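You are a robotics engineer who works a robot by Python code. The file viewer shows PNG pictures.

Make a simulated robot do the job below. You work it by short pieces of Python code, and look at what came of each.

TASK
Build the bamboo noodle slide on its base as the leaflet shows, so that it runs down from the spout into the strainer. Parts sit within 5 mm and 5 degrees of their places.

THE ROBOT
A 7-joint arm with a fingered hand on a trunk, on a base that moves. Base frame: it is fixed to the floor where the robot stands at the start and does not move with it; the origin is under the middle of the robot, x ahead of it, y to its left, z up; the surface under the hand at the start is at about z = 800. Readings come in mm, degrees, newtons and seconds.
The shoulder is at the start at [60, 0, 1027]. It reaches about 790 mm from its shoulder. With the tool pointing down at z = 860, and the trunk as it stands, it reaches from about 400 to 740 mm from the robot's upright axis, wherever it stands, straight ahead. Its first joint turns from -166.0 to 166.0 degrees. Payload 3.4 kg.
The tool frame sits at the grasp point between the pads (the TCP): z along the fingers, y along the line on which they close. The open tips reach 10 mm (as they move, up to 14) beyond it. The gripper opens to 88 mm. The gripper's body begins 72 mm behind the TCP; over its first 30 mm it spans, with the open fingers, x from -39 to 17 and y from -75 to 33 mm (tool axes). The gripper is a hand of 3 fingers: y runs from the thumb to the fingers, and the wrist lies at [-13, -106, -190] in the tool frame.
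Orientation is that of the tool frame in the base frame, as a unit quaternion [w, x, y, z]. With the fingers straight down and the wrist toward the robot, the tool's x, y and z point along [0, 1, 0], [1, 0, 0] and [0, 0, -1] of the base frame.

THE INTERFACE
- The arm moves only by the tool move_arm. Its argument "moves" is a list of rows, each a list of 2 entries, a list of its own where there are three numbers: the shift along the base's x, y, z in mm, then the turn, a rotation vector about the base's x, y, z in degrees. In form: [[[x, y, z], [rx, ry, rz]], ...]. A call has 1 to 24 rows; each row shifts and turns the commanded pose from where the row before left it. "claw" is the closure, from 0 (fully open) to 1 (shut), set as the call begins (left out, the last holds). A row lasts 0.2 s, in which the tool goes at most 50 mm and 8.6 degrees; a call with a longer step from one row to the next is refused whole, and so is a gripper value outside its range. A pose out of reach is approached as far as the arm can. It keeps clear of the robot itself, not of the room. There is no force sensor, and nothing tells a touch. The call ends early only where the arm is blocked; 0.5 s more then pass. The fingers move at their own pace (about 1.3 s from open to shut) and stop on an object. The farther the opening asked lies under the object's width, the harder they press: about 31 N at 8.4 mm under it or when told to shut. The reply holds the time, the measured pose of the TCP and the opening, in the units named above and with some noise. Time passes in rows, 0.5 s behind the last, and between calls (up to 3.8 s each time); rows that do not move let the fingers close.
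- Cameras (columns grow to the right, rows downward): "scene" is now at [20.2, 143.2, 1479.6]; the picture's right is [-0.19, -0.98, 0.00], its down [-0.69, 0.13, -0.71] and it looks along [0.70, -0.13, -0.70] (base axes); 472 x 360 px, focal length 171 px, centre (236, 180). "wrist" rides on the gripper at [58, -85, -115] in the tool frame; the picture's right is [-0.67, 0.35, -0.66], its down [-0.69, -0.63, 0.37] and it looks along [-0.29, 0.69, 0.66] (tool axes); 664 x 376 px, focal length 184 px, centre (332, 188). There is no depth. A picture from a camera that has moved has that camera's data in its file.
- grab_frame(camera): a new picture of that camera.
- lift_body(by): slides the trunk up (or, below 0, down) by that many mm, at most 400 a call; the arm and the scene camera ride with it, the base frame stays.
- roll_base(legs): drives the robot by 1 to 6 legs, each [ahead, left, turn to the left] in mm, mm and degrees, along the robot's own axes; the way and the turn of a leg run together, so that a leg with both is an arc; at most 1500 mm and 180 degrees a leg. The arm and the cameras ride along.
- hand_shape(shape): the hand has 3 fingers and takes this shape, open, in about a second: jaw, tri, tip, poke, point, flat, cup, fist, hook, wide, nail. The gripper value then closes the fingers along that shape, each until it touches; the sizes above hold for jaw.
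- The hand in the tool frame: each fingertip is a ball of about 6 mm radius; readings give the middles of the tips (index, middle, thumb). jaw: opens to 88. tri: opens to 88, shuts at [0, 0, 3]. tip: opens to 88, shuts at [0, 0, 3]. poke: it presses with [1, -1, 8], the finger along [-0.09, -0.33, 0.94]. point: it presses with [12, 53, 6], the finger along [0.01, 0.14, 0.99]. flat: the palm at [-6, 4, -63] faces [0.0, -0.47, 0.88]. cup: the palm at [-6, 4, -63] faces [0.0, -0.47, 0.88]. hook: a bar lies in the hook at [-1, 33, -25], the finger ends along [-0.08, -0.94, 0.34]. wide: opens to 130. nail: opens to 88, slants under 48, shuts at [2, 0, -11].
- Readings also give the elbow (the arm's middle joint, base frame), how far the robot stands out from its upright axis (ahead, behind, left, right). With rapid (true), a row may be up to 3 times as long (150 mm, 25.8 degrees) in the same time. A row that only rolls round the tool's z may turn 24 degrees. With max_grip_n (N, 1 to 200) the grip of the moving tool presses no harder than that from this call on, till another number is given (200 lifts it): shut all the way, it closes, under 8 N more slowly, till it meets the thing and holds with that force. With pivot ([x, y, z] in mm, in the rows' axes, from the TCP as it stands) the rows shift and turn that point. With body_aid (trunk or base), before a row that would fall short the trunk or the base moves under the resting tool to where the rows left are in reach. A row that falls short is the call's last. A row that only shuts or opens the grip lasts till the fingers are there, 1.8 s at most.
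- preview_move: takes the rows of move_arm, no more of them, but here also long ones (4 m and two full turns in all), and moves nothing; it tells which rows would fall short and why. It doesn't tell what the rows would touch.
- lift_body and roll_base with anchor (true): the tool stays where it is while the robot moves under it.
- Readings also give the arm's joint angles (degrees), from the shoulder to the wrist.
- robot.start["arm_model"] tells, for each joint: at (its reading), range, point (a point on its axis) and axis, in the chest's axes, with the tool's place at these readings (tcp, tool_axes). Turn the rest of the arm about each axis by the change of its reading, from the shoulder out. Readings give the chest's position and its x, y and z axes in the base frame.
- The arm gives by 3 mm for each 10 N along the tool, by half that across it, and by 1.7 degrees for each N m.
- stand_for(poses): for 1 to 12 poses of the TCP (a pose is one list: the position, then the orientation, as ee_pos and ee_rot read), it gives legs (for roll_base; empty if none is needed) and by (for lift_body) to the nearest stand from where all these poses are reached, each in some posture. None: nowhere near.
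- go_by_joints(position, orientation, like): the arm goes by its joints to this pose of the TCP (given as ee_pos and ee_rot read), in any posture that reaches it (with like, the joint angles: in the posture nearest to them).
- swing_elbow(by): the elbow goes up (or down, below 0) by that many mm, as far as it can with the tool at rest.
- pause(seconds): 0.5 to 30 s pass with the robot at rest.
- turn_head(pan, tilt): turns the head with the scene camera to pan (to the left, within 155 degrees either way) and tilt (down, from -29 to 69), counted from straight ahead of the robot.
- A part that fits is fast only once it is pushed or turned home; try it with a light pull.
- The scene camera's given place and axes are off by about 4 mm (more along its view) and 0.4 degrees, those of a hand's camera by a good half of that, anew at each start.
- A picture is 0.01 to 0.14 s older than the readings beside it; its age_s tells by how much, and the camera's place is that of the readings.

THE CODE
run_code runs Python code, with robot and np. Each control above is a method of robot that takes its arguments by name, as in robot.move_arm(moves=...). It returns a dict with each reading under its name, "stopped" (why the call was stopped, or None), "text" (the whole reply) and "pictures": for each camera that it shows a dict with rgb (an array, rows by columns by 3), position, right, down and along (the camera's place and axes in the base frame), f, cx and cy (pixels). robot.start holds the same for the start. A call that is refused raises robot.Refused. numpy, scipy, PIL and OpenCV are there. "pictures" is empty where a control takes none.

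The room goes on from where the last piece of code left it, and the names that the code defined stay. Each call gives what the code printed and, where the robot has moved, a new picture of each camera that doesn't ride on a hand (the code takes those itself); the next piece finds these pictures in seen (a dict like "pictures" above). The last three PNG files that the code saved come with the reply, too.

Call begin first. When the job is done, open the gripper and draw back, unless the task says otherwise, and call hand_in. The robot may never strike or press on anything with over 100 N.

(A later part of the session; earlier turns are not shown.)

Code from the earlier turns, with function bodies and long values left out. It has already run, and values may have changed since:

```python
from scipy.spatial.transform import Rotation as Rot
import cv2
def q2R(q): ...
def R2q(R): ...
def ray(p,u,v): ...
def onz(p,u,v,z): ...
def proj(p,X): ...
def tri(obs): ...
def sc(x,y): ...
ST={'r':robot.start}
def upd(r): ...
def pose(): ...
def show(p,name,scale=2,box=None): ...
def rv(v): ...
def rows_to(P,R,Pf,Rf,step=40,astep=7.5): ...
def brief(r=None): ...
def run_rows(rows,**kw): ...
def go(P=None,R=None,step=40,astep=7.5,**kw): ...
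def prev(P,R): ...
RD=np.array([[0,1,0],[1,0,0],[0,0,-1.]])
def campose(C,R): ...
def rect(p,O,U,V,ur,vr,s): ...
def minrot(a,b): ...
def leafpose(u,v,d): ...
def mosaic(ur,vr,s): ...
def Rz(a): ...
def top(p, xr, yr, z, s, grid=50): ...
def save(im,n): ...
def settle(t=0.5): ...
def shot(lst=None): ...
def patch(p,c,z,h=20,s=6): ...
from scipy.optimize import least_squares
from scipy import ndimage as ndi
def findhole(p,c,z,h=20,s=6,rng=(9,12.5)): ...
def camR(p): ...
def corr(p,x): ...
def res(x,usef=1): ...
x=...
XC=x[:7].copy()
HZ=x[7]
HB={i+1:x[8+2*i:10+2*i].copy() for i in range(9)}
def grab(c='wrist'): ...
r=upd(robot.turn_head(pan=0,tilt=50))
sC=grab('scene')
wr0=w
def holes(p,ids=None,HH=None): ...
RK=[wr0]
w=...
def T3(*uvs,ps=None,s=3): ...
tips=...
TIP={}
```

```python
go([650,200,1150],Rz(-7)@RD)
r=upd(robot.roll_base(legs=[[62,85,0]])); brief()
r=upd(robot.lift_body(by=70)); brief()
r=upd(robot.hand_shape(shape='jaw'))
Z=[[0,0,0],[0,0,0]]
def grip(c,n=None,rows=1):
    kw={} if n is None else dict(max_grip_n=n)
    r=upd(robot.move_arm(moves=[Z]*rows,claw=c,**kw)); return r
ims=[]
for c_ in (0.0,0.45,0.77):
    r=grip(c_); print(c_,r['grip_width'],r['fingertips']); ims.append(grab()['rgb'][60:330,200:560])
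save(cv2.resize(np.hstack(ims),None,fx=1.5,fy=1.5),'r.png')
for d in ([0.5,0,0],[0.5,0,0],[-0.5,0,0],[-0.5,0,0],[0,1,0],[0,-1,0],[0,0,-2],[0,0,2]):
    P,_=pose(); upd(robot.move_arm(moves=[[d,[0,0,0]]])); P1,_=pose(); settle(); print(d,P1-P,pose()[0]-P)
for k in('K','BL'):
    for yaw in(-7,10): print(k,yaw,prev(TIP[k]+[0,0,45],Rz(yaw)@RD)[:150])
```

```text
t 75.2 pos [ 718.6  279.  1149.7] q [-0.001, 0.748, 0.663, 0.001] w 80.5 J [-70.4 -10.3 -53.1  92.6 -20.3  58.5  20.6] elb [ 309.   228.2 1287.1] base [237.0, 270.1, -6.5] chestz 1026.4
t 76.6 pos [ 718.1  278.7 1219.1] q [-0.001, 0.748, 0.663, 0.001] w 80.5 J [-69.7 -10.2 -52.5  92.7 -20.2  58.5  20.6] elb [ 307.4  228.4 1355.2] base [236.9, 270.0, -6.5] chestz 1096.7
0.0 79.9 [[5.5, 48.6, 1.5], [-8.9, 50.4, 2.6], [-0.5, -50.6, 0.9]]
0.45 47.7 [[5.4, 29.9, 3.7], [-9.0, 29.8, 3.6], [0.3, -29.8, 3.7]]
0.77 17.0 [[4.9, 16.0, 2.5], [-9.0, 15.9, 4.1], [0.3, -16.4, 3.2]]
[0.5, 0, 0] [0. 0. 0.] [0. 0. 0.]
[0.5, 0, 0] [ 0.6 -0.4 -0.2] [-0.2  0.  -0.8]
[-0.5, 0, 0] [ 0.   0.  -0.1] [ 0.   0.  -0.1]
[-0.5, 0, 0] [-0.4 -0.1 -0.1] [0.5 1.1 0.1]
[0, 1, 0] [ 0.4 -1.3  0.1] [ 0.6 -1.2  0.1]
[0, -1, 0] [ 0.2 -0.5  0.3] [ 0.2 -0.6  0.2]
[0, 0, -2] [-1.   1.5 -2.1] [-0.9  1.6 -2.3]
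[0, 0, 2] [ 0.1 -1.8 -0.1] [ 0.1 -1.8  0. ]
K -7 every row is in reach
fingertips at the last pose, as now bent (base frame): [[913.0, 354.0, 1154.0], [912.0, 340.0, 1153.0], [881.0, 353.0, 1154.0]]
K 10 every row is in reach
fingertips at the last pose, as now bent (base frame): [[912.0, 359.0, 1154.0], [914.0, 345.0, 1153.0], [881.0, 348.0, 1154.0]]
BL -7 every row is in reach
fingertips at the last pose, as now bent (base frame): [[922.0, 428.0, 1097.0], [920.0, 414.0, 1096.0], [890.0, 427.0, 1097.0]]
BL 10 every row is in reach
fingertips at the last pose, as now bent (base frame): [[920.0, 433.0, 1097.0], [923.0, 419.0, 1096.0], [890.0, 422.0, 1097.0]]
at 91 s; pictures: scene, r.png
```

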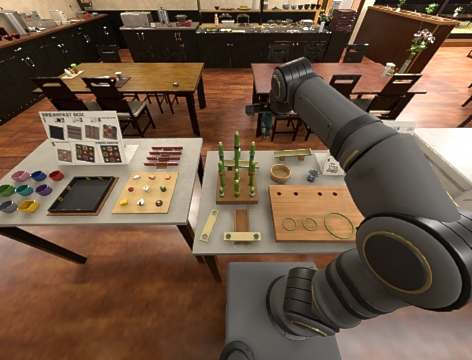

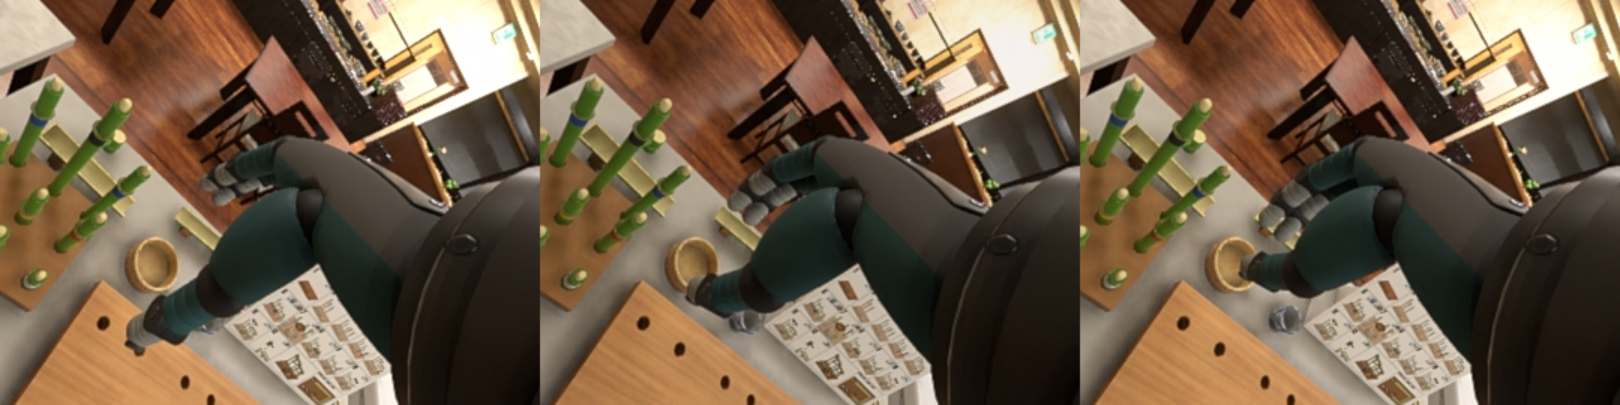

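```python
Pv=np.array([500,440,1400.]);Rv=Rz(70)@rv([0,0,0])@RD
print(prev(Pv,Rv))
go([620,330,1300],Rz(30)@RD); go(Pv,Rv); brief()
upd(robot.turn_head(pan=5,tilt=25))
ims=[]
def crop_at(p,X,h=60,s=4):
    u,v=proj(p,X); u=int(u);v=int(v)
    im=cv2.copyMakeBorder(p['rgb'],h,h,h,h,cv2.BORDER_CONSTANT)[v:v+2*h,u:u+2*h]
    return cv2.resize(im,None,fx=s,fy=s,interpolation=cv2.INTER_CUBIC)
for c_ in (0.0,0.45,0.77):
    r=grip(c_,rows=2); print(c_,r['grip_width'],r['fingertips']); p=grab('scene'); ims.append(crop_at(p,Pv+[0,-10,45]))
print(p['position'])
save(np.hstack(ims),'r.png')
```

```text
every row is in reach
fingertips at the last pose, as now bent (base frame): [[501.0, 458.0, 1398.0], [514.0, 453.0, 1397.0], [494.0, 426.0, 1398.0]]
go err [-3.  -1.  -0.8] 0.4
t 94.0 pos [ 497.   439.  1399.2] q [-0.001, 0.175, 0.985, -0.003] w 17.7 J [-99.  -18.5 -39.4  59.8  -0.4  99.5 -19.2] elb [ 318.4  204.6 1352.9] base [236.9, 270.0, -6.5] chestz 1097.2
0.0 87.2 [[4.7, 45.9, 2.5], [-8.9, 49.7, 4.7], [-0.2, -50.4, 0.7]]
0.45 47.7 [[4.9, 30.3, 3.4], [-9.1, 30.4, 2.9], [0.5, -30.4, 2.8]]
0.77 19.7 [[5.4, 16.2, 4.0], [-9.0, 16.6, 3.2], [0.6, -16.7, 2.4]]
[ 287.2  430.4 1580.3]
at 101 s; pictures: scene, r.png
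```

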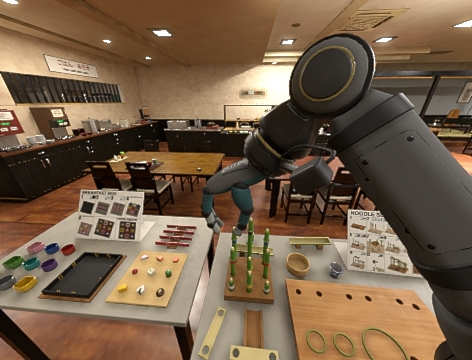

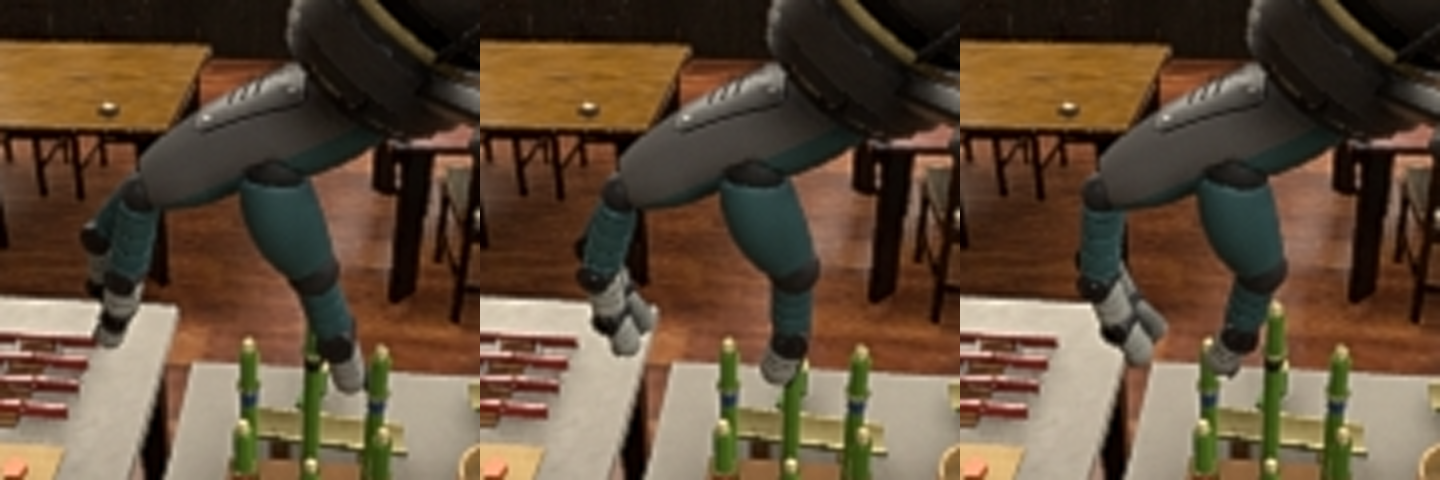

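```python
upd(robot.turn_head(pan=-15,tilt=50))
R7=Rz(-7)@RD
def fine(P,R,tol=0.7,n=4,**kw):
    for i in range(n):
        Pn,Rn=pose(); e=np.linalg.norm(Pn-P); ea=np.degrees(Rot.from_matrix(R@Rn.T).magnitude())
        if e<tol and ea<0.3: break
        upd(robot.move_arm(moves=rows_to(P,R,Pn,Rn),**kw))
    return pose()[0]-P
def circ(c,r,n=48,R=np.eye(3)):
    t=np.linspace(0,2*np.pi,n); return np.asarray(c,float)+(np.stack([r*np.cos(t),r*np.sin(t),0*t],1))@R.T
def overlay(p,curves,X,h=50,s=8,col=(255,0,255)):
    u,v=proj(p,X); u=int(u);v=int(v)
    im=crop_at(p,X,h,s).copy()
    for c in curves:
        uv=(proj(p,c)-[u-h,v-h])*s-0.5
        cv2.polylines(im,[np.round(uv*8).astype(np.int32)],False,col,1,cv2.LINE_AA,3)
    return im
grip(0.45)
go([700,330,1250],R7)
go(TIP['K']+[-40,0,45],R7); w1=shot()
go(TIP['K']+[0,0,30],R7); w2=shot(); brief()
def postcurves(t,L=298):
    return [circ(t,3),circ(t-[0,0,3],5),circ(t-[0,0,15],10),circ(t-[0,0,62],13),circ([t[0],t[1],837],10)]
save(np.hstack([overlay(w,postcurves(TIP['K']),TIP['K']-[0,0,60],70,5) for w in(w1,w2)]),'r.png')
```

```text
go err [3.6 1.4 1.8] 0.5
go err [ 1.3 -1.7  2.5] 0.5
t 109.8 pos [ 896.5  350.7 1139.2] q [0.001, 0.748, 0.664, 0.002] w 47.6 J [-34.3  44.1 -39.7  46.6  21.9  59.    7.7] elb [ 482.   333.6 1265.7] base [236.9, 270.0, -6.5] chestz 1097.1
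at 110 s; pictures: scene, r.png
```

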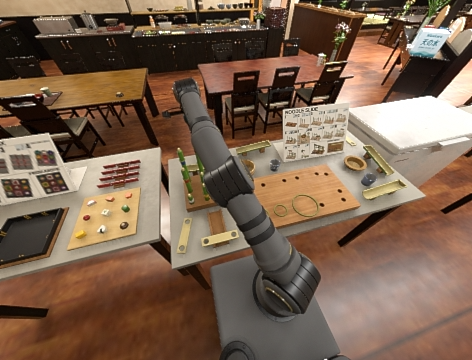

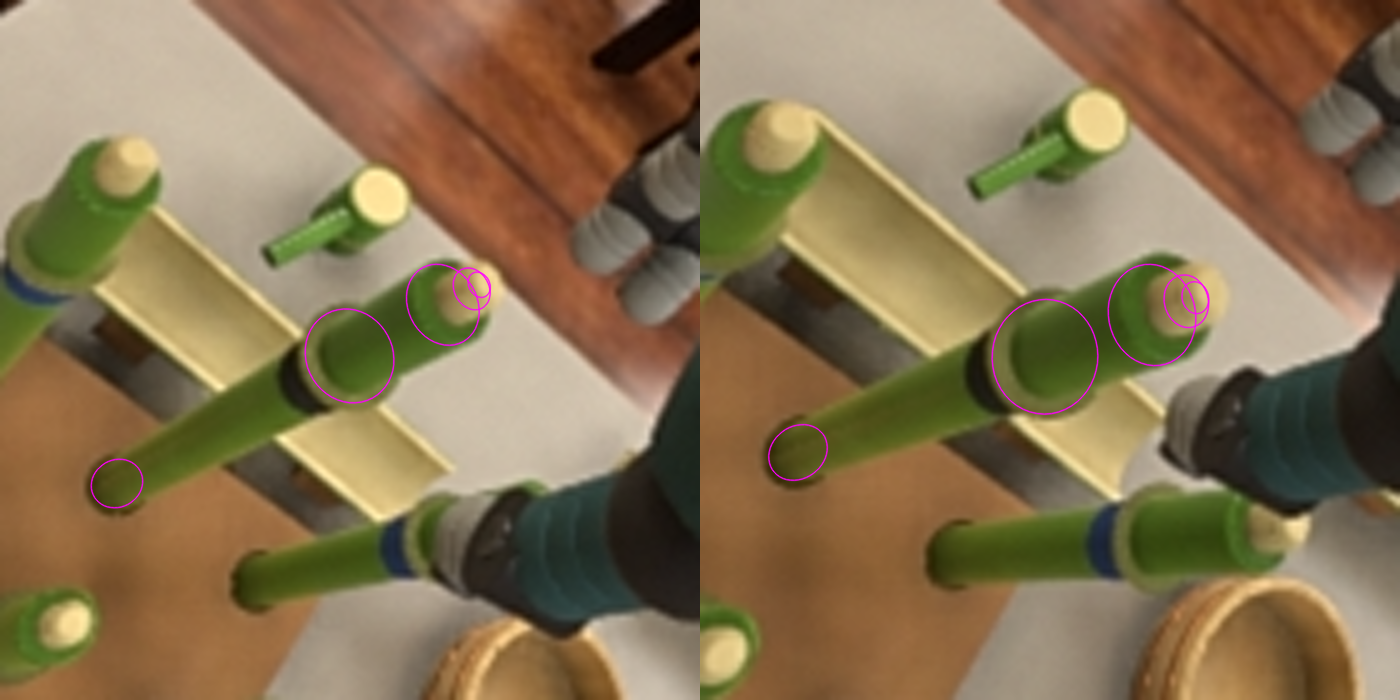

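```python
def samp(img,uv):
    uv=np.asarray(uv); return ndi.map_coordinates(img,[uv[...,1]-0.5,uv[...,0]-0.5],order=1,mode='nearest')
def green(p):
    a=p['rgb'].astype(float); return (a[...,1]-a[...,0])/(a.sum(2)+30)*3
def post_edges(p,A,d,ts,r=10.5,srch=5):
    # A point on axis, d unit direction; returns rays of silhouette points
    a=p['rgb'].astype(float); g=a[...,1]-a[...,0]; out=[]
    H,W=g.shape
    for t in ts:
        C=A+d*t; v=C-p['position']; n=np.cross(d,v); n/=np.linalg.norm(n)
        for sg in(-1,1):
            ss=np.arange(r-srch,r+srch+0.01,0.1); uv=proj(p,C+sg*ss[:,None]*n)
            if uv.min()<1 or uv[:,0].max()>W-1 or uv[:,1].max()>H-1: continue
            pr=samp(g,uv); gi=pr[:8].mean(); go_=pr[-8:].mean()
            if gi<8 or gi-go_<15 or go_>6: continue
            col=np.stack([samp(a[...,c],uv) for c in range(3)],1)
            lum=col[:,0]; li=lum[:8].mean(); lo=lum[-8:].mean()
            if lo-li>40: pr=-lum; gi=-li; go_=-lo
            th=(gi+go_)/2; k=np.where((pr[:-1]>=th)&(pr[1:]<th))[0]
            if len(k)!=1: continue
            k=k[0]; out.append((p['position'],ray(p,*uv[k]),sg,t,uv[k]))
    return out
def axres(E,A,d,r):
    o=[]
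    for c,v,sg,t,_ in E:
        n=np.cross(d,v); n/=np.linalg.norm(n); o.append((c-A)@n-sg*r)
    return np.array(o)
DZ=np.array([0,0,-1.])
for k in('K','BR','BL'):
    A=TIP[k]; L=A[2]-838
    ts=np.r_[np.arange(20,45,2),np.arange(95,L-8,3)]
    for nm,views in(('now',[w1,w2]),('old',RK[1:])):
        E=sum([post_edges(w,A,DZ,ts) for w in views],[])
        if nm=='old':
            f=lambda x: axres(E,A+[x[0],x[1],0],np.array([x[3],x[4],-1])/np.linalg.norm([x[3],x[4],1]),x[2])
            so=least_squares(f,[0,0,10,0,0],loss='soft_l1',f_scale=0.4); print(k,nm,len(E),so.x[:3],np.degrees(so.x[3:]),np.std(so.fun))
        else:
            for w in views:
                E=post_edges(w,A,DZ,ts); e=axres(E,A,DZ,0); sg=np.array([q[2] for q in E]); t=np.array([q[3] for q in E])
                for lo,hi in((0,50),(90,170),(170,300)):
                    m=(t>lo)&(t<hi); a_,b_=np.median(e[m&(sg>0)]),np.median(e[m&(sg<0)]); print(k,lo,'r',round((a_-b_)/2,2),'off',round((a_+b_)/2,2),end=' | ')
                print()
```

```text
K 0 r 10.07 off 0.7 | K 90 r 10.12 off 0.76 | numpy/_core/fromnumeric.py:3860: RuntimeWarning: Mean of empty slice.
  return _methods._mean(a, axis=axis, dtype=dtype,
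numpy/_core/_methods.py:144: RuntimeWarning: invalid value encountered in scalar divide
  ret = ret.dtype.type(ret / rcount)
K 170 r nan off nan | 
K 0 r 10.1 off -0.17 | K 90 r 10.62 off -0.2 | K 170 r nan off nan | 
K old 345 [ 0.5 -1.1 10. ] [-0.2  0. ] 0.7811613577449802
BR 0 r nan off nan | BR 90 r 10.03 off 0.36 | BR 170 r 9.56 off 0.64 | 
BR 0 r 10.48 off 0.07 | BR 90 r 9.64 off 0.31 | BR 170 r nan off nan | 
BR old 230 [-1.5 -1.1 10.1] [0.6 0.2] 0.8642936838301867
BL 0 r 10.17 off 0.31 | BL 90 r 10.29 off 0.73 | BL 170 r nan off nan | 
BL 0 r 10.37 off -0.26 | BL 90 r 10.42 off 0.38 | BL 170 r nan off nan | 
BL old 215 [-0.1 -0.9 10.1] [-0.1 -0. ] 0.8280700358147977
at 110 s; pictures: none, as the robot has not moved
```

```python
G=np.array([-2,0.3,0])
def grasp_pose(t,R,dz=26): return np.array([t[0],t[1],t[2]-dz])-R@G
Pg=grasp_pose(TIP['K']+[0.3,-0.3,0],R7)
go(Pg+[0,0,50],R7); go(Pg,R7,step=15); print(fine(Pg,R7))
wa=shot()
r=grip(0.72,rows=1); r=grip(1.0,n=30,rows=3); brief(); print(r['fingertips'])
wb=shot(); brief()
save(np.hstack([overlay(w,postcurves(TIP['K']),TIP['K']-[0,0,60],90,4) for w in(wa,wb)]),'r.png')
```

```text
[-0.4 -0.4 -0.2]
t 115.8 pos [ 897.1  351.5 1084.2] q [0.003, 0.749, 0.663, 0.001] w 16.8 J [-39.1  44.1 -41.6  58.8  23.6  48.6   6.4] elb [ 477.1  348.7 1264.8] base [236.9, 270.0, -6.5] chestz 1096.7
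[[5.4, 13.8, 3.6], [-10.5, 14.8, 2.9], [0.0, -10.6, 2.3]]
t 116.3 pos [ 897.1  351.5 1084.3] q [0.003, 0.749, 0.663, 0.001] w 16.0 J [-39.1  44.1 -41.6  58.8  23.6  48.6   6.4] elb [ 477.7  350.2 1266.6] base [236.9, 270.0, -6.5] chestz 1096.7
at 116 s; pictures: scene, r.png
```

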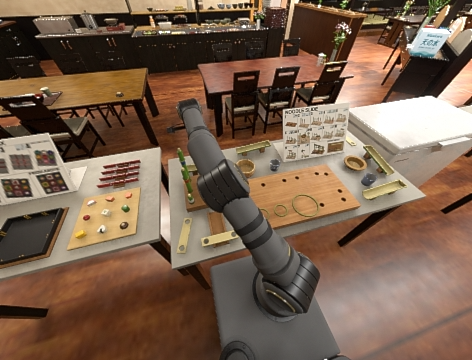

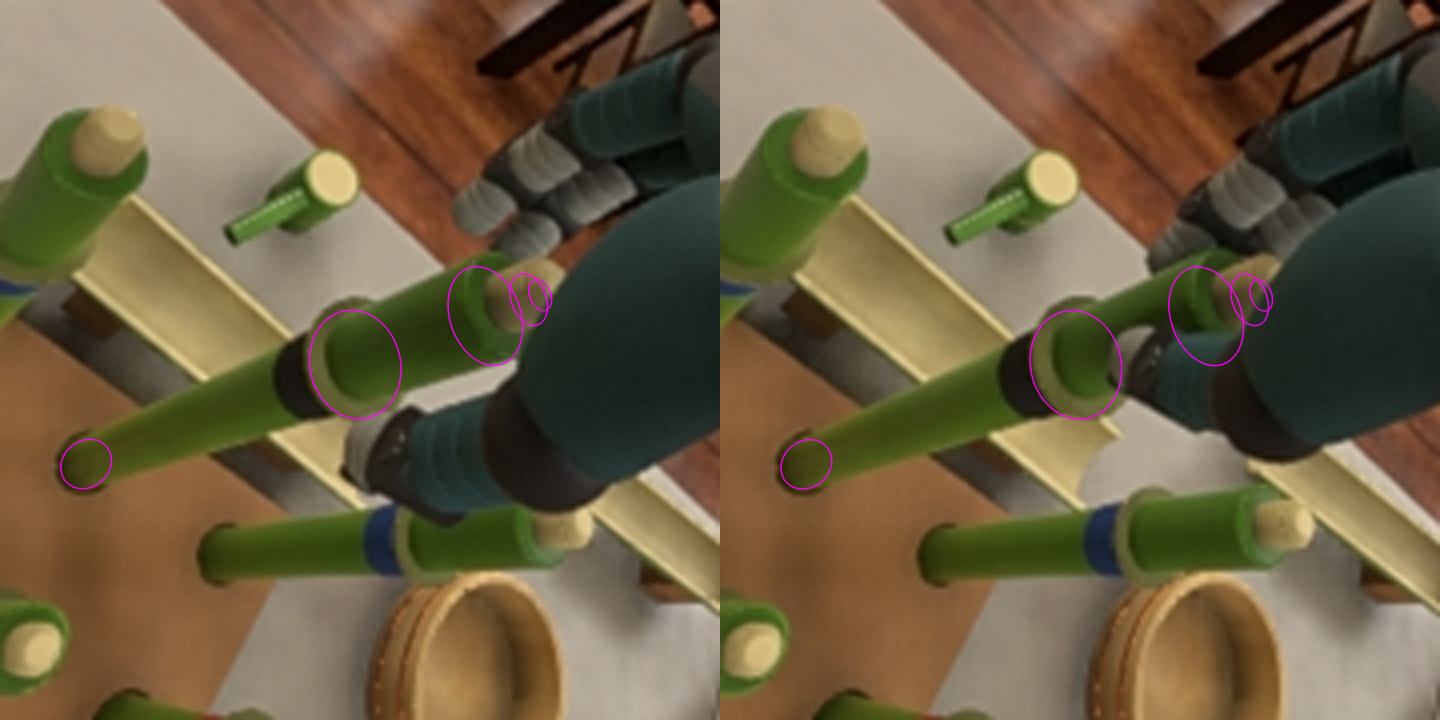

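```python
def rel(d,step=10,**kw):
    d=np.asarray(d,float); n=int(max(1,np.ceil(np.linalg.norm(d)/step)))
    return run_rows([[(d/n).tolist(),[0,0,0]]]*n,**kw)
def ccenter(ft):
    a=np.array(ft)[:,:2]; A=2*(a[1:]-a[0]); b=(a[1:]**2).sum(1)-(a[0]**2).sum(); c=np.linalg.solve(A,b); return c,np.linalg.norm(a[0]-c)
rel([0,0,15],5); w=shot(); brief(); i1=crop_at(w,TIP['K']-[0,0,80],90,4)
rel([0,0,45],8); wc=shot(); brief(); print(ST['r']['fingertips'],ccenter(ST['r']['fingertips']))
save(np.hstack([i1,crop_at(wc,TIP['K']-[0,0,40],90,4)]),'r.png')
```

```text
t 118.2 pos [ 897.2  352.2 1097.2] q [0.003, 0.749, 0.663, 0.001] w 8.0 J [-38.3  43.9 -41.6  56.   23.3  51.3   6.7] elb [ 476.3  347.2 1267.8] base [236.9, 270.0, -6.5] chestz 1096.7
t 120.5 pos [ 895.3  351.5 1142.9] q [0.004, 0.749, 0.662, 0.0] w 0.0 J [-34.8  44.7 -41.4  45.4  23.   60.1   7.9] elb [ 482.6  335.4 1264.1] base [236.9, 270.0, -6.5] chestz 1096.7
[[4.9, -3.7, 0.7], [-9.1, -5.6, -3.0], [-0.9, 13.9, -5.2]] (array([-3.2,  3.4]), np.float64(10.75748324713824))
at 121 s; pictures: scene, r.png
```

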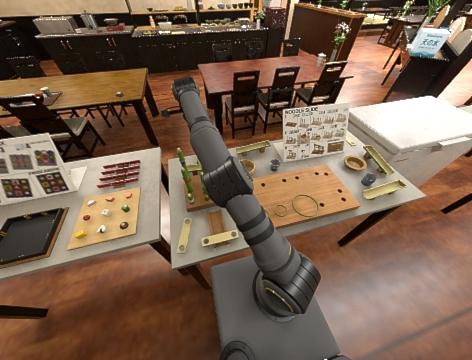

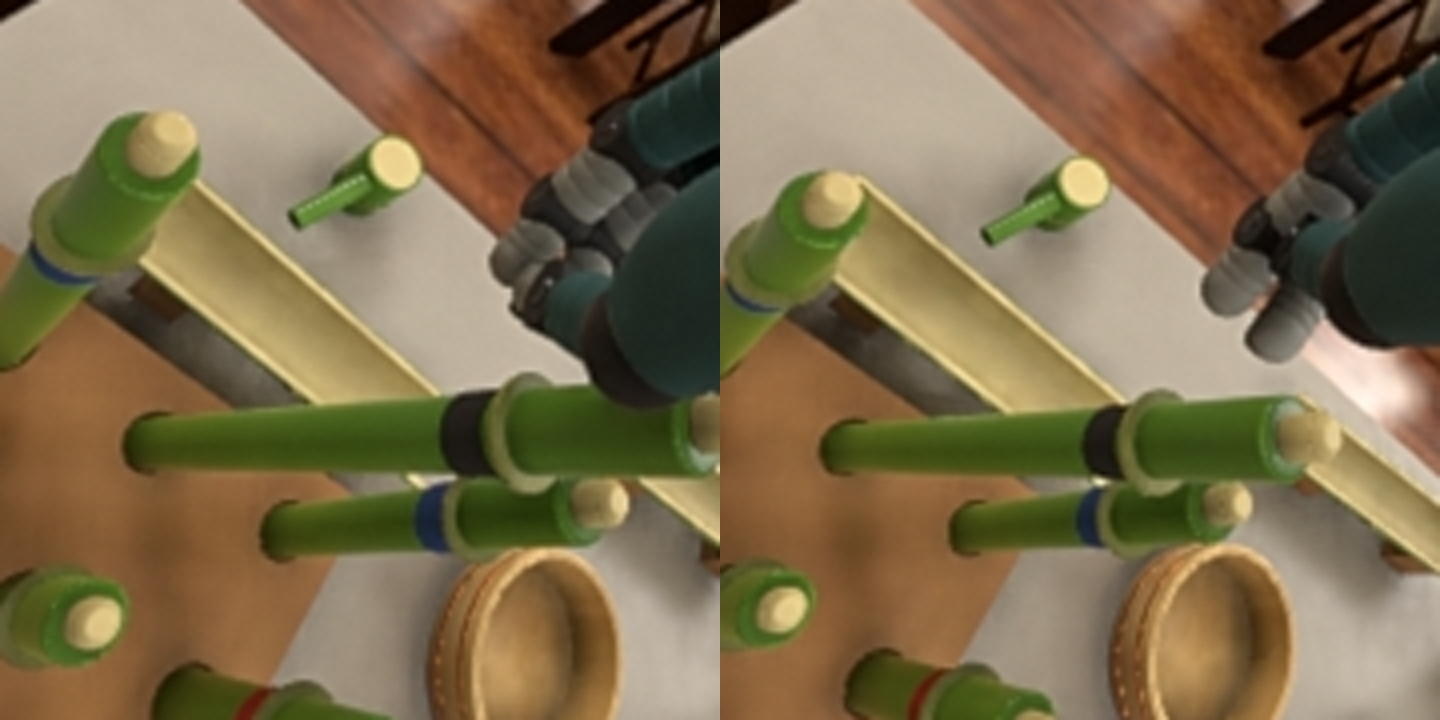

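```python
grip(0.3)
V=[]
shot(V)
go([800,330,1190],Rz(-7)@RD); shot(V)
go([780,230,1190],Rz(35)@RD); shot(V)
for k in range(3): show(V[k],f'w{k}.png',3,(0,0,400,376))
```

```text
go err [ 1.5 -2.4  1.5] 0.4
at 126 s; pictures: scene, w0.png, w1.png, w2.png
```

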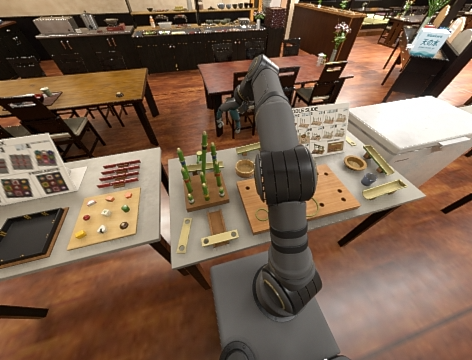

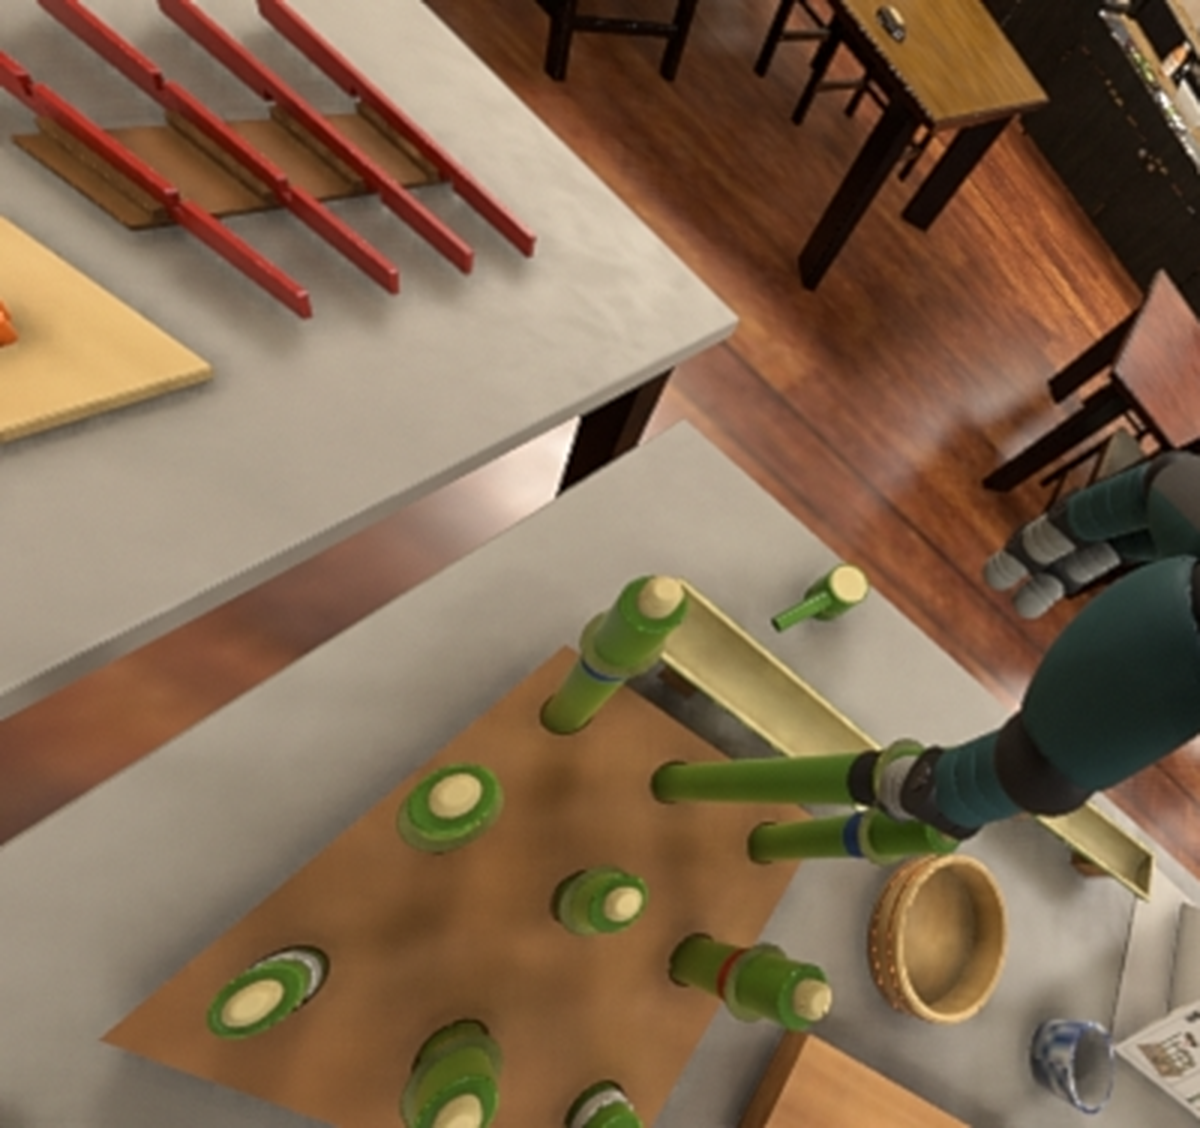

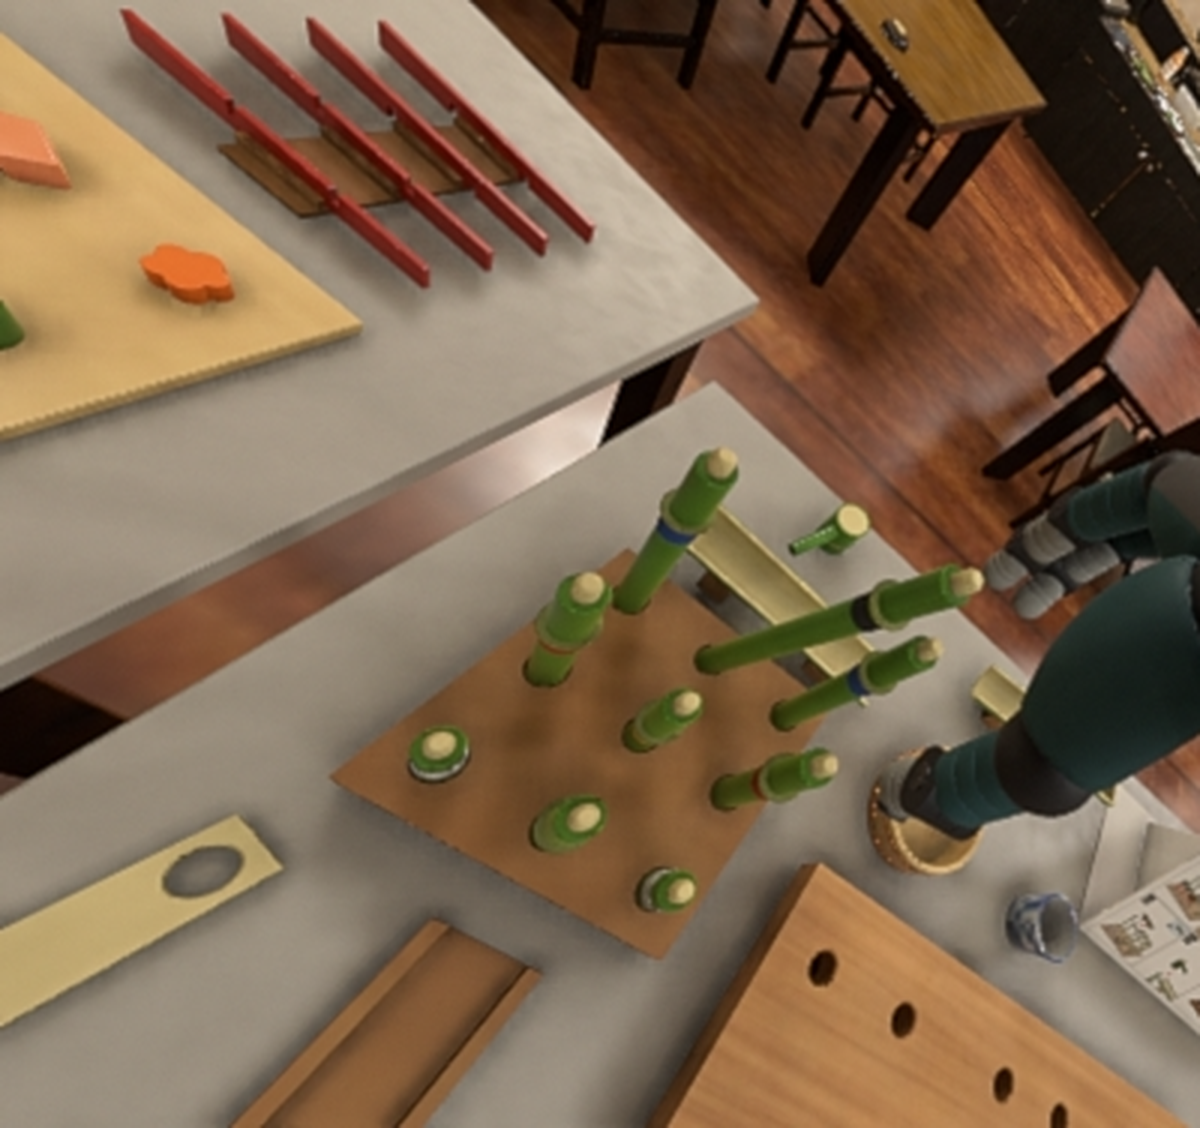

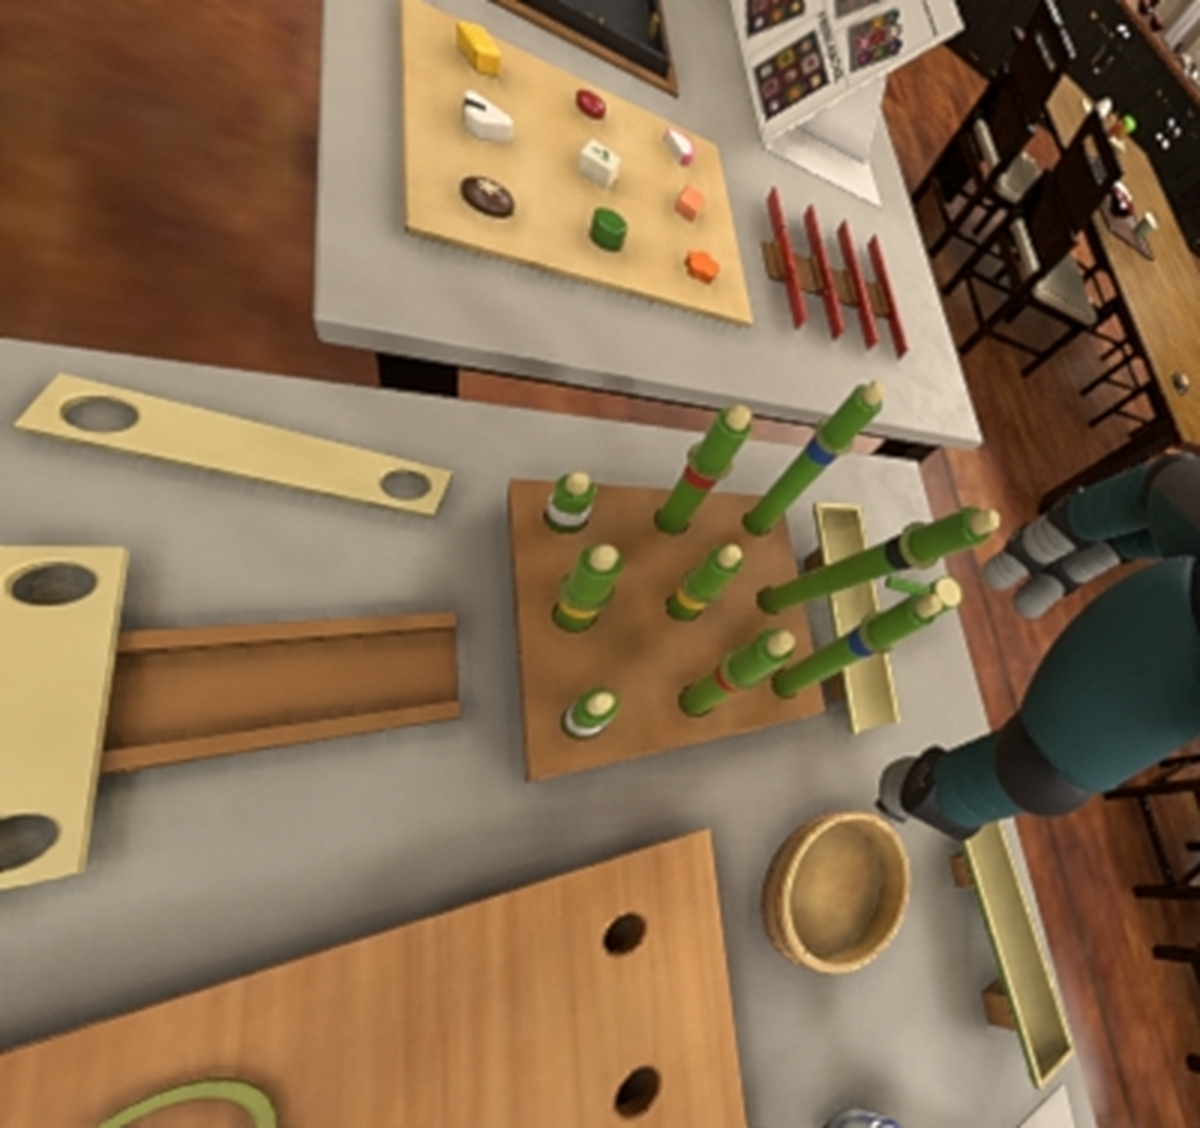

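```python
print('K',T3((1322/4*3+0,0),ps=V) if 0 else T3(None,(973,580),(992,519),ps=V))
print('BR',T3(None,(934,648),(933,603),ps=V),'BL',T3((662,592),(723,459),(876,389),ps=V))
print('RL',T3((456,795),(588,584),(740,414),ps=V),'RR',T3((817,998),(828,765),(784,641),ps=V))
print('rackFL',T3((101,1041),(331,775),(511,480),ps=V),'FR',T3(None,(660,960),(528,781),ps=V))
def fitpost(views,top,bot,ts=None,r=10):
    top=np.array(top,float);bot=np.array(bot,float)
    for it in range(2):
        d=bot-top;L=np.linalg.norm(d);d/=L
        t_=np.r_[np.arange(20,45,2),np.arange(95,L-8,3)] if ts is None else ts
        E=sum([post_edges(w,top,d,t_,10,4) for w in views],[])
        def f(x):
            a=top+[x[0],x[1],0];b=bot+[x[2],x[3],0]; return np.r_[axres(E,a,(b-a)/np.linalg.norm(b-a),r),np.array(x)*0.05]
        so=least_squares(f,[0,0,0,0],loss='soft_l1',f_scale=0.4); top[:2]+=so.x[:2];bot[:2]+=so.x[2:]
    return top,bot,len(E),np.std(so.fun)
Kt=T3(None,(973,580),(992,519),ps=V)[0]
print(fitpost(V+[wc],Kt,[897,350,838]))
```

```text
K (array([ 892.5,  299.4, 1119.9]), np.float64(0.3))
BR (array([ 889.3,  274. , 1056.3]), np.float64(0.2)) BL (array([ 907.8,  423.7, 1052.4]), np.float64(1.0))
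RL (array([ 838. ,  431.1, 1001.2]), np.float64(1.5)) RR (array([ 821.8,  281.7, 1001.9]), np.float64(0.9))
rackFL (array([742.2, 470.4, 838.1]), np.float64(3.6)) FR (array([718.5, 261.7, 833.4]), np.float64(0.1))
(array([ 893.3,  299.2, 1119.9]), array([898.5, 347.4, 838. ]), 476, np.float64(0.6223831310247423))
at 126 s; pictures: none, as the robot has not moved
```

```python
upd(robot.hand_shape(shape='tri'))
for c_ in (0.4,0.7,0.8,0.9,1.0):
    r=grip(c_,n=200,rows=3); print('tri',c_,r['grip_width'],r['fingertips'])
upd(robot.hand_shape(shape='jaw'))
for c_ in (0.4,0.7,0.8,0.9,1.0):
    r=grip(c_,rows=3); print('jaw',c_,r['grip_width'],r['fingertips'])
upd(robot.hand_shape(shape='tip'))
for c_ in (0.4,0.7,0.8,0.9,1.0):
    r=grip(c_,rows=3); print('tip',c_,r['grip_width'],r['fingertips'])
upd(robot.hand_shape(shape='nail'))
for c_ in (0.3,0.4,0.5,0.6,0.7,0.8,0.9,1.0):
    r=grip(c_,rows=3); print('nail',c_,r['grip_width'],r['fingertips'])
```

```text
tri 0.4 53.2 [[7.8, 32.9, 4.3], [-6.8, 32.1, 3.9], [-0.3, -32.2, 2.5]]
tri 0.7 25.2 [[6.5, 19.0, 4.0], [-6.6, 19.4, 4.2], [-0.4, -20.0, 2.9]]
tri 0.8 17.8 [[7.9, 13.2, 3.3], [-6.9, 15.1, 2.6], [-0.3, -14.9, 1.8]]
tri 0.9 9.3 [[8.7, 10.7, 2.6], [-7.5, 9.6, 3.3], [0.0, -11.6, 1.7]]
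tri 1.0 0.3 [[6.8, -0.3, 3.4], [-7.6, 2.0, 1.6], [0.3, 3.4, 1.1]]
jaw 0.4 52.2 [[5.5, 32.1, 3.6], [-8.9, 31.9, 3.6], [-0.4, -33.7, 2.4]]
jaw 0.7 25.3 [[5.2, 18.6, 2.6], [-8.9, 19.4, 3.3], [0.3, -18.6, 3.2]]
jaw 0.8 18.6 [[5.4, 14.1, 2.8], [-8.3, 14.1, 3.2], [0.5, -15.0, 1.7]]
jaw 0.9 8.2 [[4.5, 9.7, 2.4], [-8.3, 9.9, 2.4], [-0.2, -11.5, 2.7]]
jaw 1.0 0.2 [[3.7, -5.9, -0.5], [-8.8, -4.1, -1.4], [-0.9, 14.6, -6.2]]
tip 0.4 51.8 [[0.1, 31.7, 3.2], [-7.2, -2.7, -40.2], [-0.2, -32.5, 2.0]]
tip 0.7 22.6 [[-0.2, 17.9, 4.4], [-7.2, -2.7, -40.2], [0.4, -20.9, 3.2]]
tip 0.8 17.9 [[-0.2, 13.8, 2.4], [-8.7, -3.0, -39.6], [0.4, -15.4, 1.6]]
tip 0.9 8.1 [[-0.1, 9.8, 3.7], [-7.2, -2.9, -39.6], [0.3, -10.8, 1.7]]
tip 1.0 0.9 [[5.7, -20.9, -10.5], [-8.2, 0.8, -44.3], [-1.9, 12.8, -7.2]]
nail 0.3 61.0 [[0.2, 35.9, -3.1], [-6.9, -3.2, -40.1], [-1.1, -37.0, -4.6]]
nail 0.4 51.3 [[-0.9, 32.2, -7.7], [-6.9, -3.2, -40.1], [0.4, -33.4, -9.5]]
nail 0.5 44.2 [[0.5, 28.5, -11.0], [-8.2, -2.9, -39.1], [0.1, -27.8, -11.3]]
nail 0.6 35.2 [[1.5, 24.1, -9.9], [-8.1, -2.7, -39.7], [0.6, -23.7, -11.8]]
nail 0.7 26.4 [[1.2, 18.5, -10.5], [-6.2, -3.0, -40.4], [0.4, -20.7, -12.7]]
nail 0.8 17.5 [[1.3, 15.7, -9.9], [-8.3, -2.7, -39.7], [2.0, -15.6, -11.9]]
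nail 0.9 7.7 [[2.2, 10.4, -10.1], [-6.6, -3.2, -40.4], [2.5, -11.6, -11.2]]
nail 1.0 0.0 [[2.3, 2.7, -10.4], [-6.6, -2.6, -45.8], [1.7, -4.6, -12.2]]
at 164 s; pictures: scene
```

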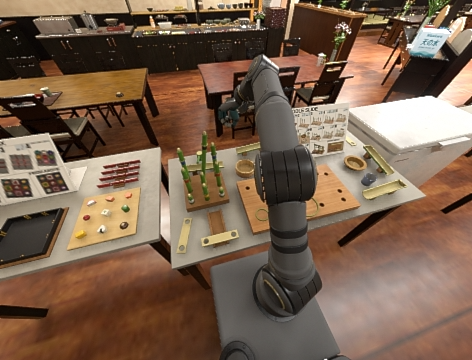

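```python
upd(robot.hand_shape(shape='tri')); grip(0.45)
G=np.array([0,0.7,0])
tB,bB,n,sd=fitpost(V+[wa,w1,w2],[907,423.7,1054],[906,424,838]); print(tB,bB,n,sd)
Pg=grasp_pose(tB,R7)
go([800,400,1190],R7); go(Pg+[0,0,70],R7); go(Pg+[0,0,30],R7); fine(Pg+[0,0,30],R7); go(Pg,R7,step=15); print(fine(Pg,R7))
wa2=shot()
def ftrep(n=3,t=1.0):
    for i in range(n):
        r=settle(t); print(r['t'],r['grip_width'],r['fingertips'],*ccenter(r['fingertips']),np.array(r['ee_pos']))
grip(0.76); ftrep(1); grip(0.835); ftrep(5)
wb2=shot()
save(np.hstack([overlay(w,postcurves(tB),tB-[0,0,50],90,4) for w in(wa2,wb2)]),'r.png')
```

```text
[ 909.1  424.1 1054. ] [908.3 423.  838. ] 405 0.7824808399171659
go err [ 0.6  1.2 -3. ] 0.3
[ 1.3 -0.1 -1.1]
178.7 18.2 [[7.6, 14.0, 3.4], [-7.6, 15.5, 2.9], [0.2, -16.7, 3.4]] [-1.5 -0.1] 16.72500894945691 [ 908.1  424.6 1026.6]
180.8 16.0 [[6.5, 12.7, 3.1], [-7.7, 13.8, 2.8], [-0.8, -14.6, 2.1]] [-1.6  0.2] 14.86393533642835 [ 908.2  424.6 1026.5]
181.8 16.6 [[6.5, 12.7, 3.1], [-7.7, 13.8, 2.8], [0.3, -15.7, 3.3]] [-1.7 -0.4] 15.428640111490106 [ 908.1  424.6 1026.5]
182.8 16.6 [[6.9, 12.7, 3.0], [-7.7, 13.8, 2.8], [-0.4, -16.7, 0.8]] [-1.5 -0.8] 15.905117207070285 [ 908.1  424.6 1026.5]
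183.8 15.4 [[8.5, 12.1, 2.8], [-8.4, 12.6, 3.4], [0.2, -15.0, 2.3]] [-0.3 -0. ] 14.987956373527362 [ 908.1  424.6 1026.5]
184.8 16.7 [[7.6, 12.9, 2.9], [-7.9, 14.4, 3.0], [0.1, -16.4, 3.5]] [-1.5 -0.4] 16.101853510174216 [ 908.1  424.6 1026.6]
at 185 s; pictures: scene, r.png
```

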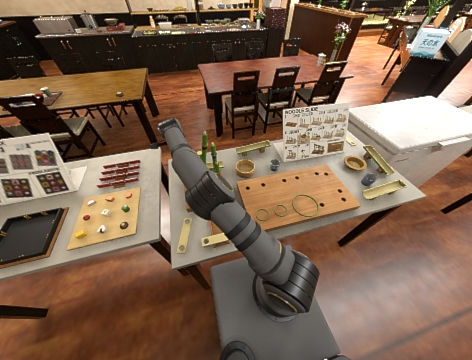

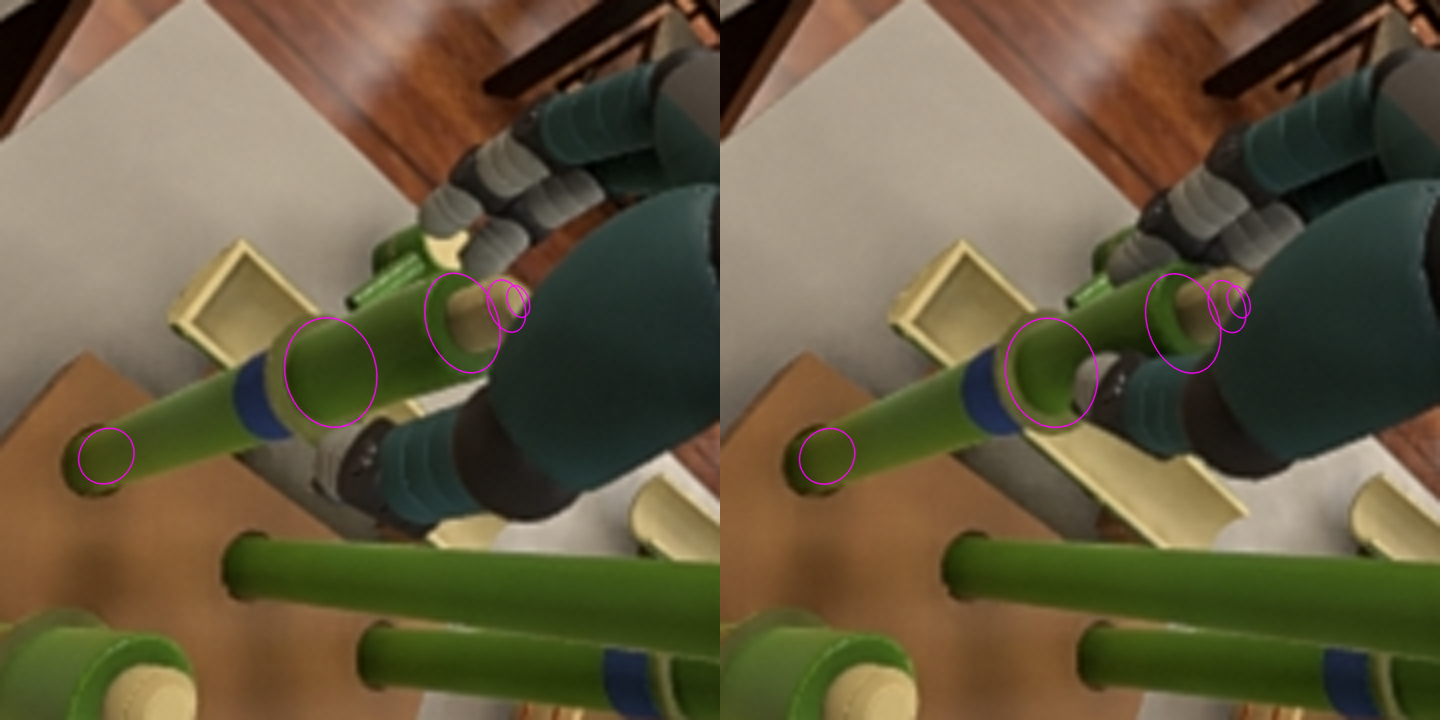

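```python
rel([0,0,9],3); wt=shot(); ftrep(3,2.0); wt2=shot()
rel([0,0,-9],3); ftrep(1); wt3=shot()
save(np.hstack([crop_at(w,w['P']+[0,0,-30],90,3) for w in(wb2,wt2,wt3)]),'r.png')
```

```text
189.1 15.4 [[7.2, 11.6, 3.6], [-8.4, 13.6, 3.3], [-0.4, -13.2, 1.4]] [-2.1  0.9] 14.1884603396457 [ 909.3  424.8 1035.6]
191.1 16.5 [[8.8, 12.6, 2.5], [-8.4, 13.6, 3.3], [0.4, -15.9, 1.9]] [-0.6 -0.1] 15.803224605049971 [ 909.3  424.8 1035.6]
193.1 15.7 [[6.9, 12.6, 3.3], [-8.4, 13.6, 3.3], [-0.5, -15.3, 3.2]] [-1.6 -0.1] 15.26652966195723 [ 909.3  424.8 1035.6]
195.9 15.7 [[6.9, 12.6, 3.3], [-7.2, 13.8, 2.5], [-0.7, -14.9, 3.2]] [-1.3  0.1] 14.968103112191125 [ 908.9  425.8 1027.8]
at 196 s; pictures: scene, r.png
```

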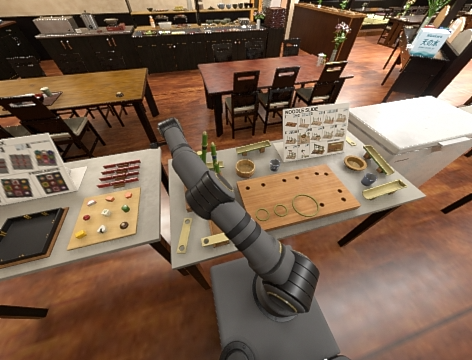

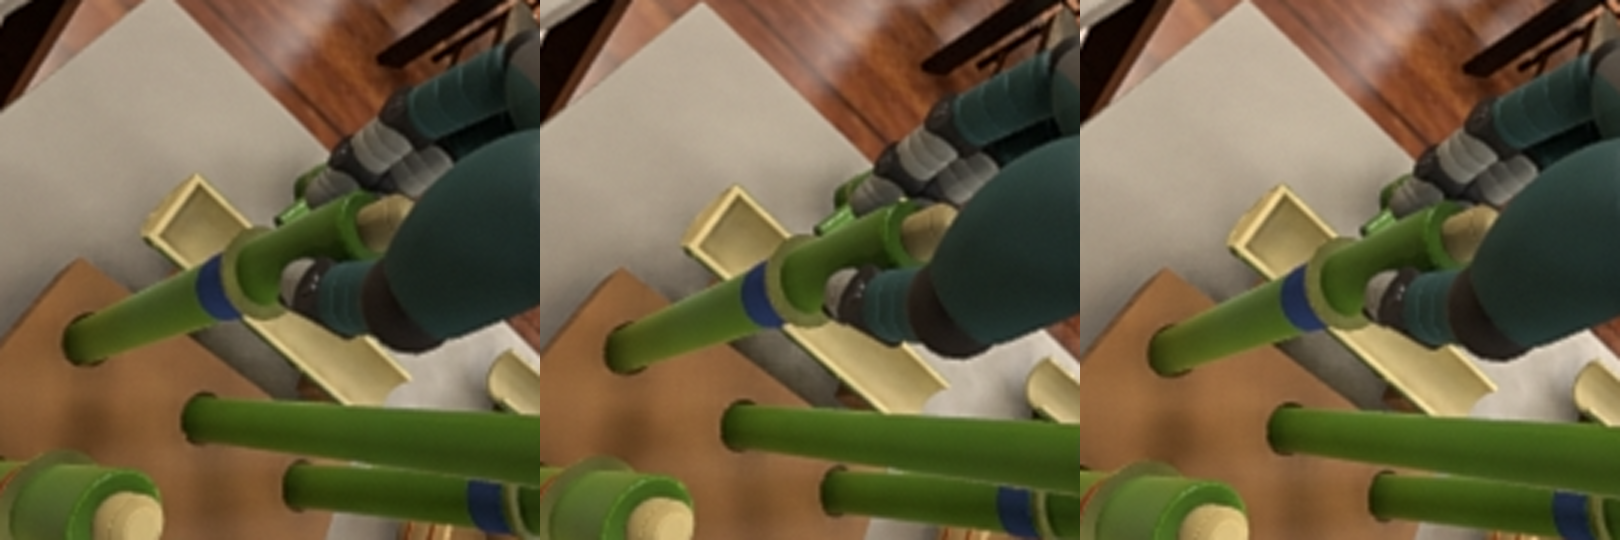

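```python
grip(0.45); rel([0,0,60],15); go([900,400,1175],R7)
Ktop,Kbot,n,sd=fitpost(V+[wc,wa2,wt2],[893.3,299.2,1119.9],[898.5,347.4,838]); print(Ktop,Kbot,n,sd)
dK=(Kbot-Ktop)/np.linalg.norm(Kbot-Ktop)
RK_=minrot(DZ,dK)@R7
PgK=Ktop+dK*26-RK_@G
go(PgK-dK*75,RK_); go(PgK-dK*45,RK_); print(fine(PgK-dK*45,RK_)); w=shot(); brief()
def pc(t,d):
    R=minrot(DZ,d); return [circ(t,3,R=R),circ(t+d*3,6,R=R),circ(t+d*14,10,R=R),circ(t+d*62,13,R=R),circ(t+d*(t[2]-835)/-d[2],10,R=R)]
save(overlay(w,pc(Ktop,dK),Ktop+dK*60,70,7),'r.png')
```

```text
go err [  3.4   5.4 -20.5] 0.4
[ 893.4  299.4 1119.9] [898.9 346.9 838. ] 673 0.6347388740088322
go err [-2.7 -2.7 -0.7] 0.1
[0.1 0.8 0.4]
t 205.9 pos [ 892.4  297.1 1139.1] q [-0.056, 0.744, 0.662, 0.066] w 46.8 J [-25.8  37.6 -34.9  56.5  32.1  54.3  -2.9] elb [ 472.7  302.4 1284.8] base [236.9, 270.0, -6.5] chestz 1096.5
at 206 s; pictures: scene, r.png
```

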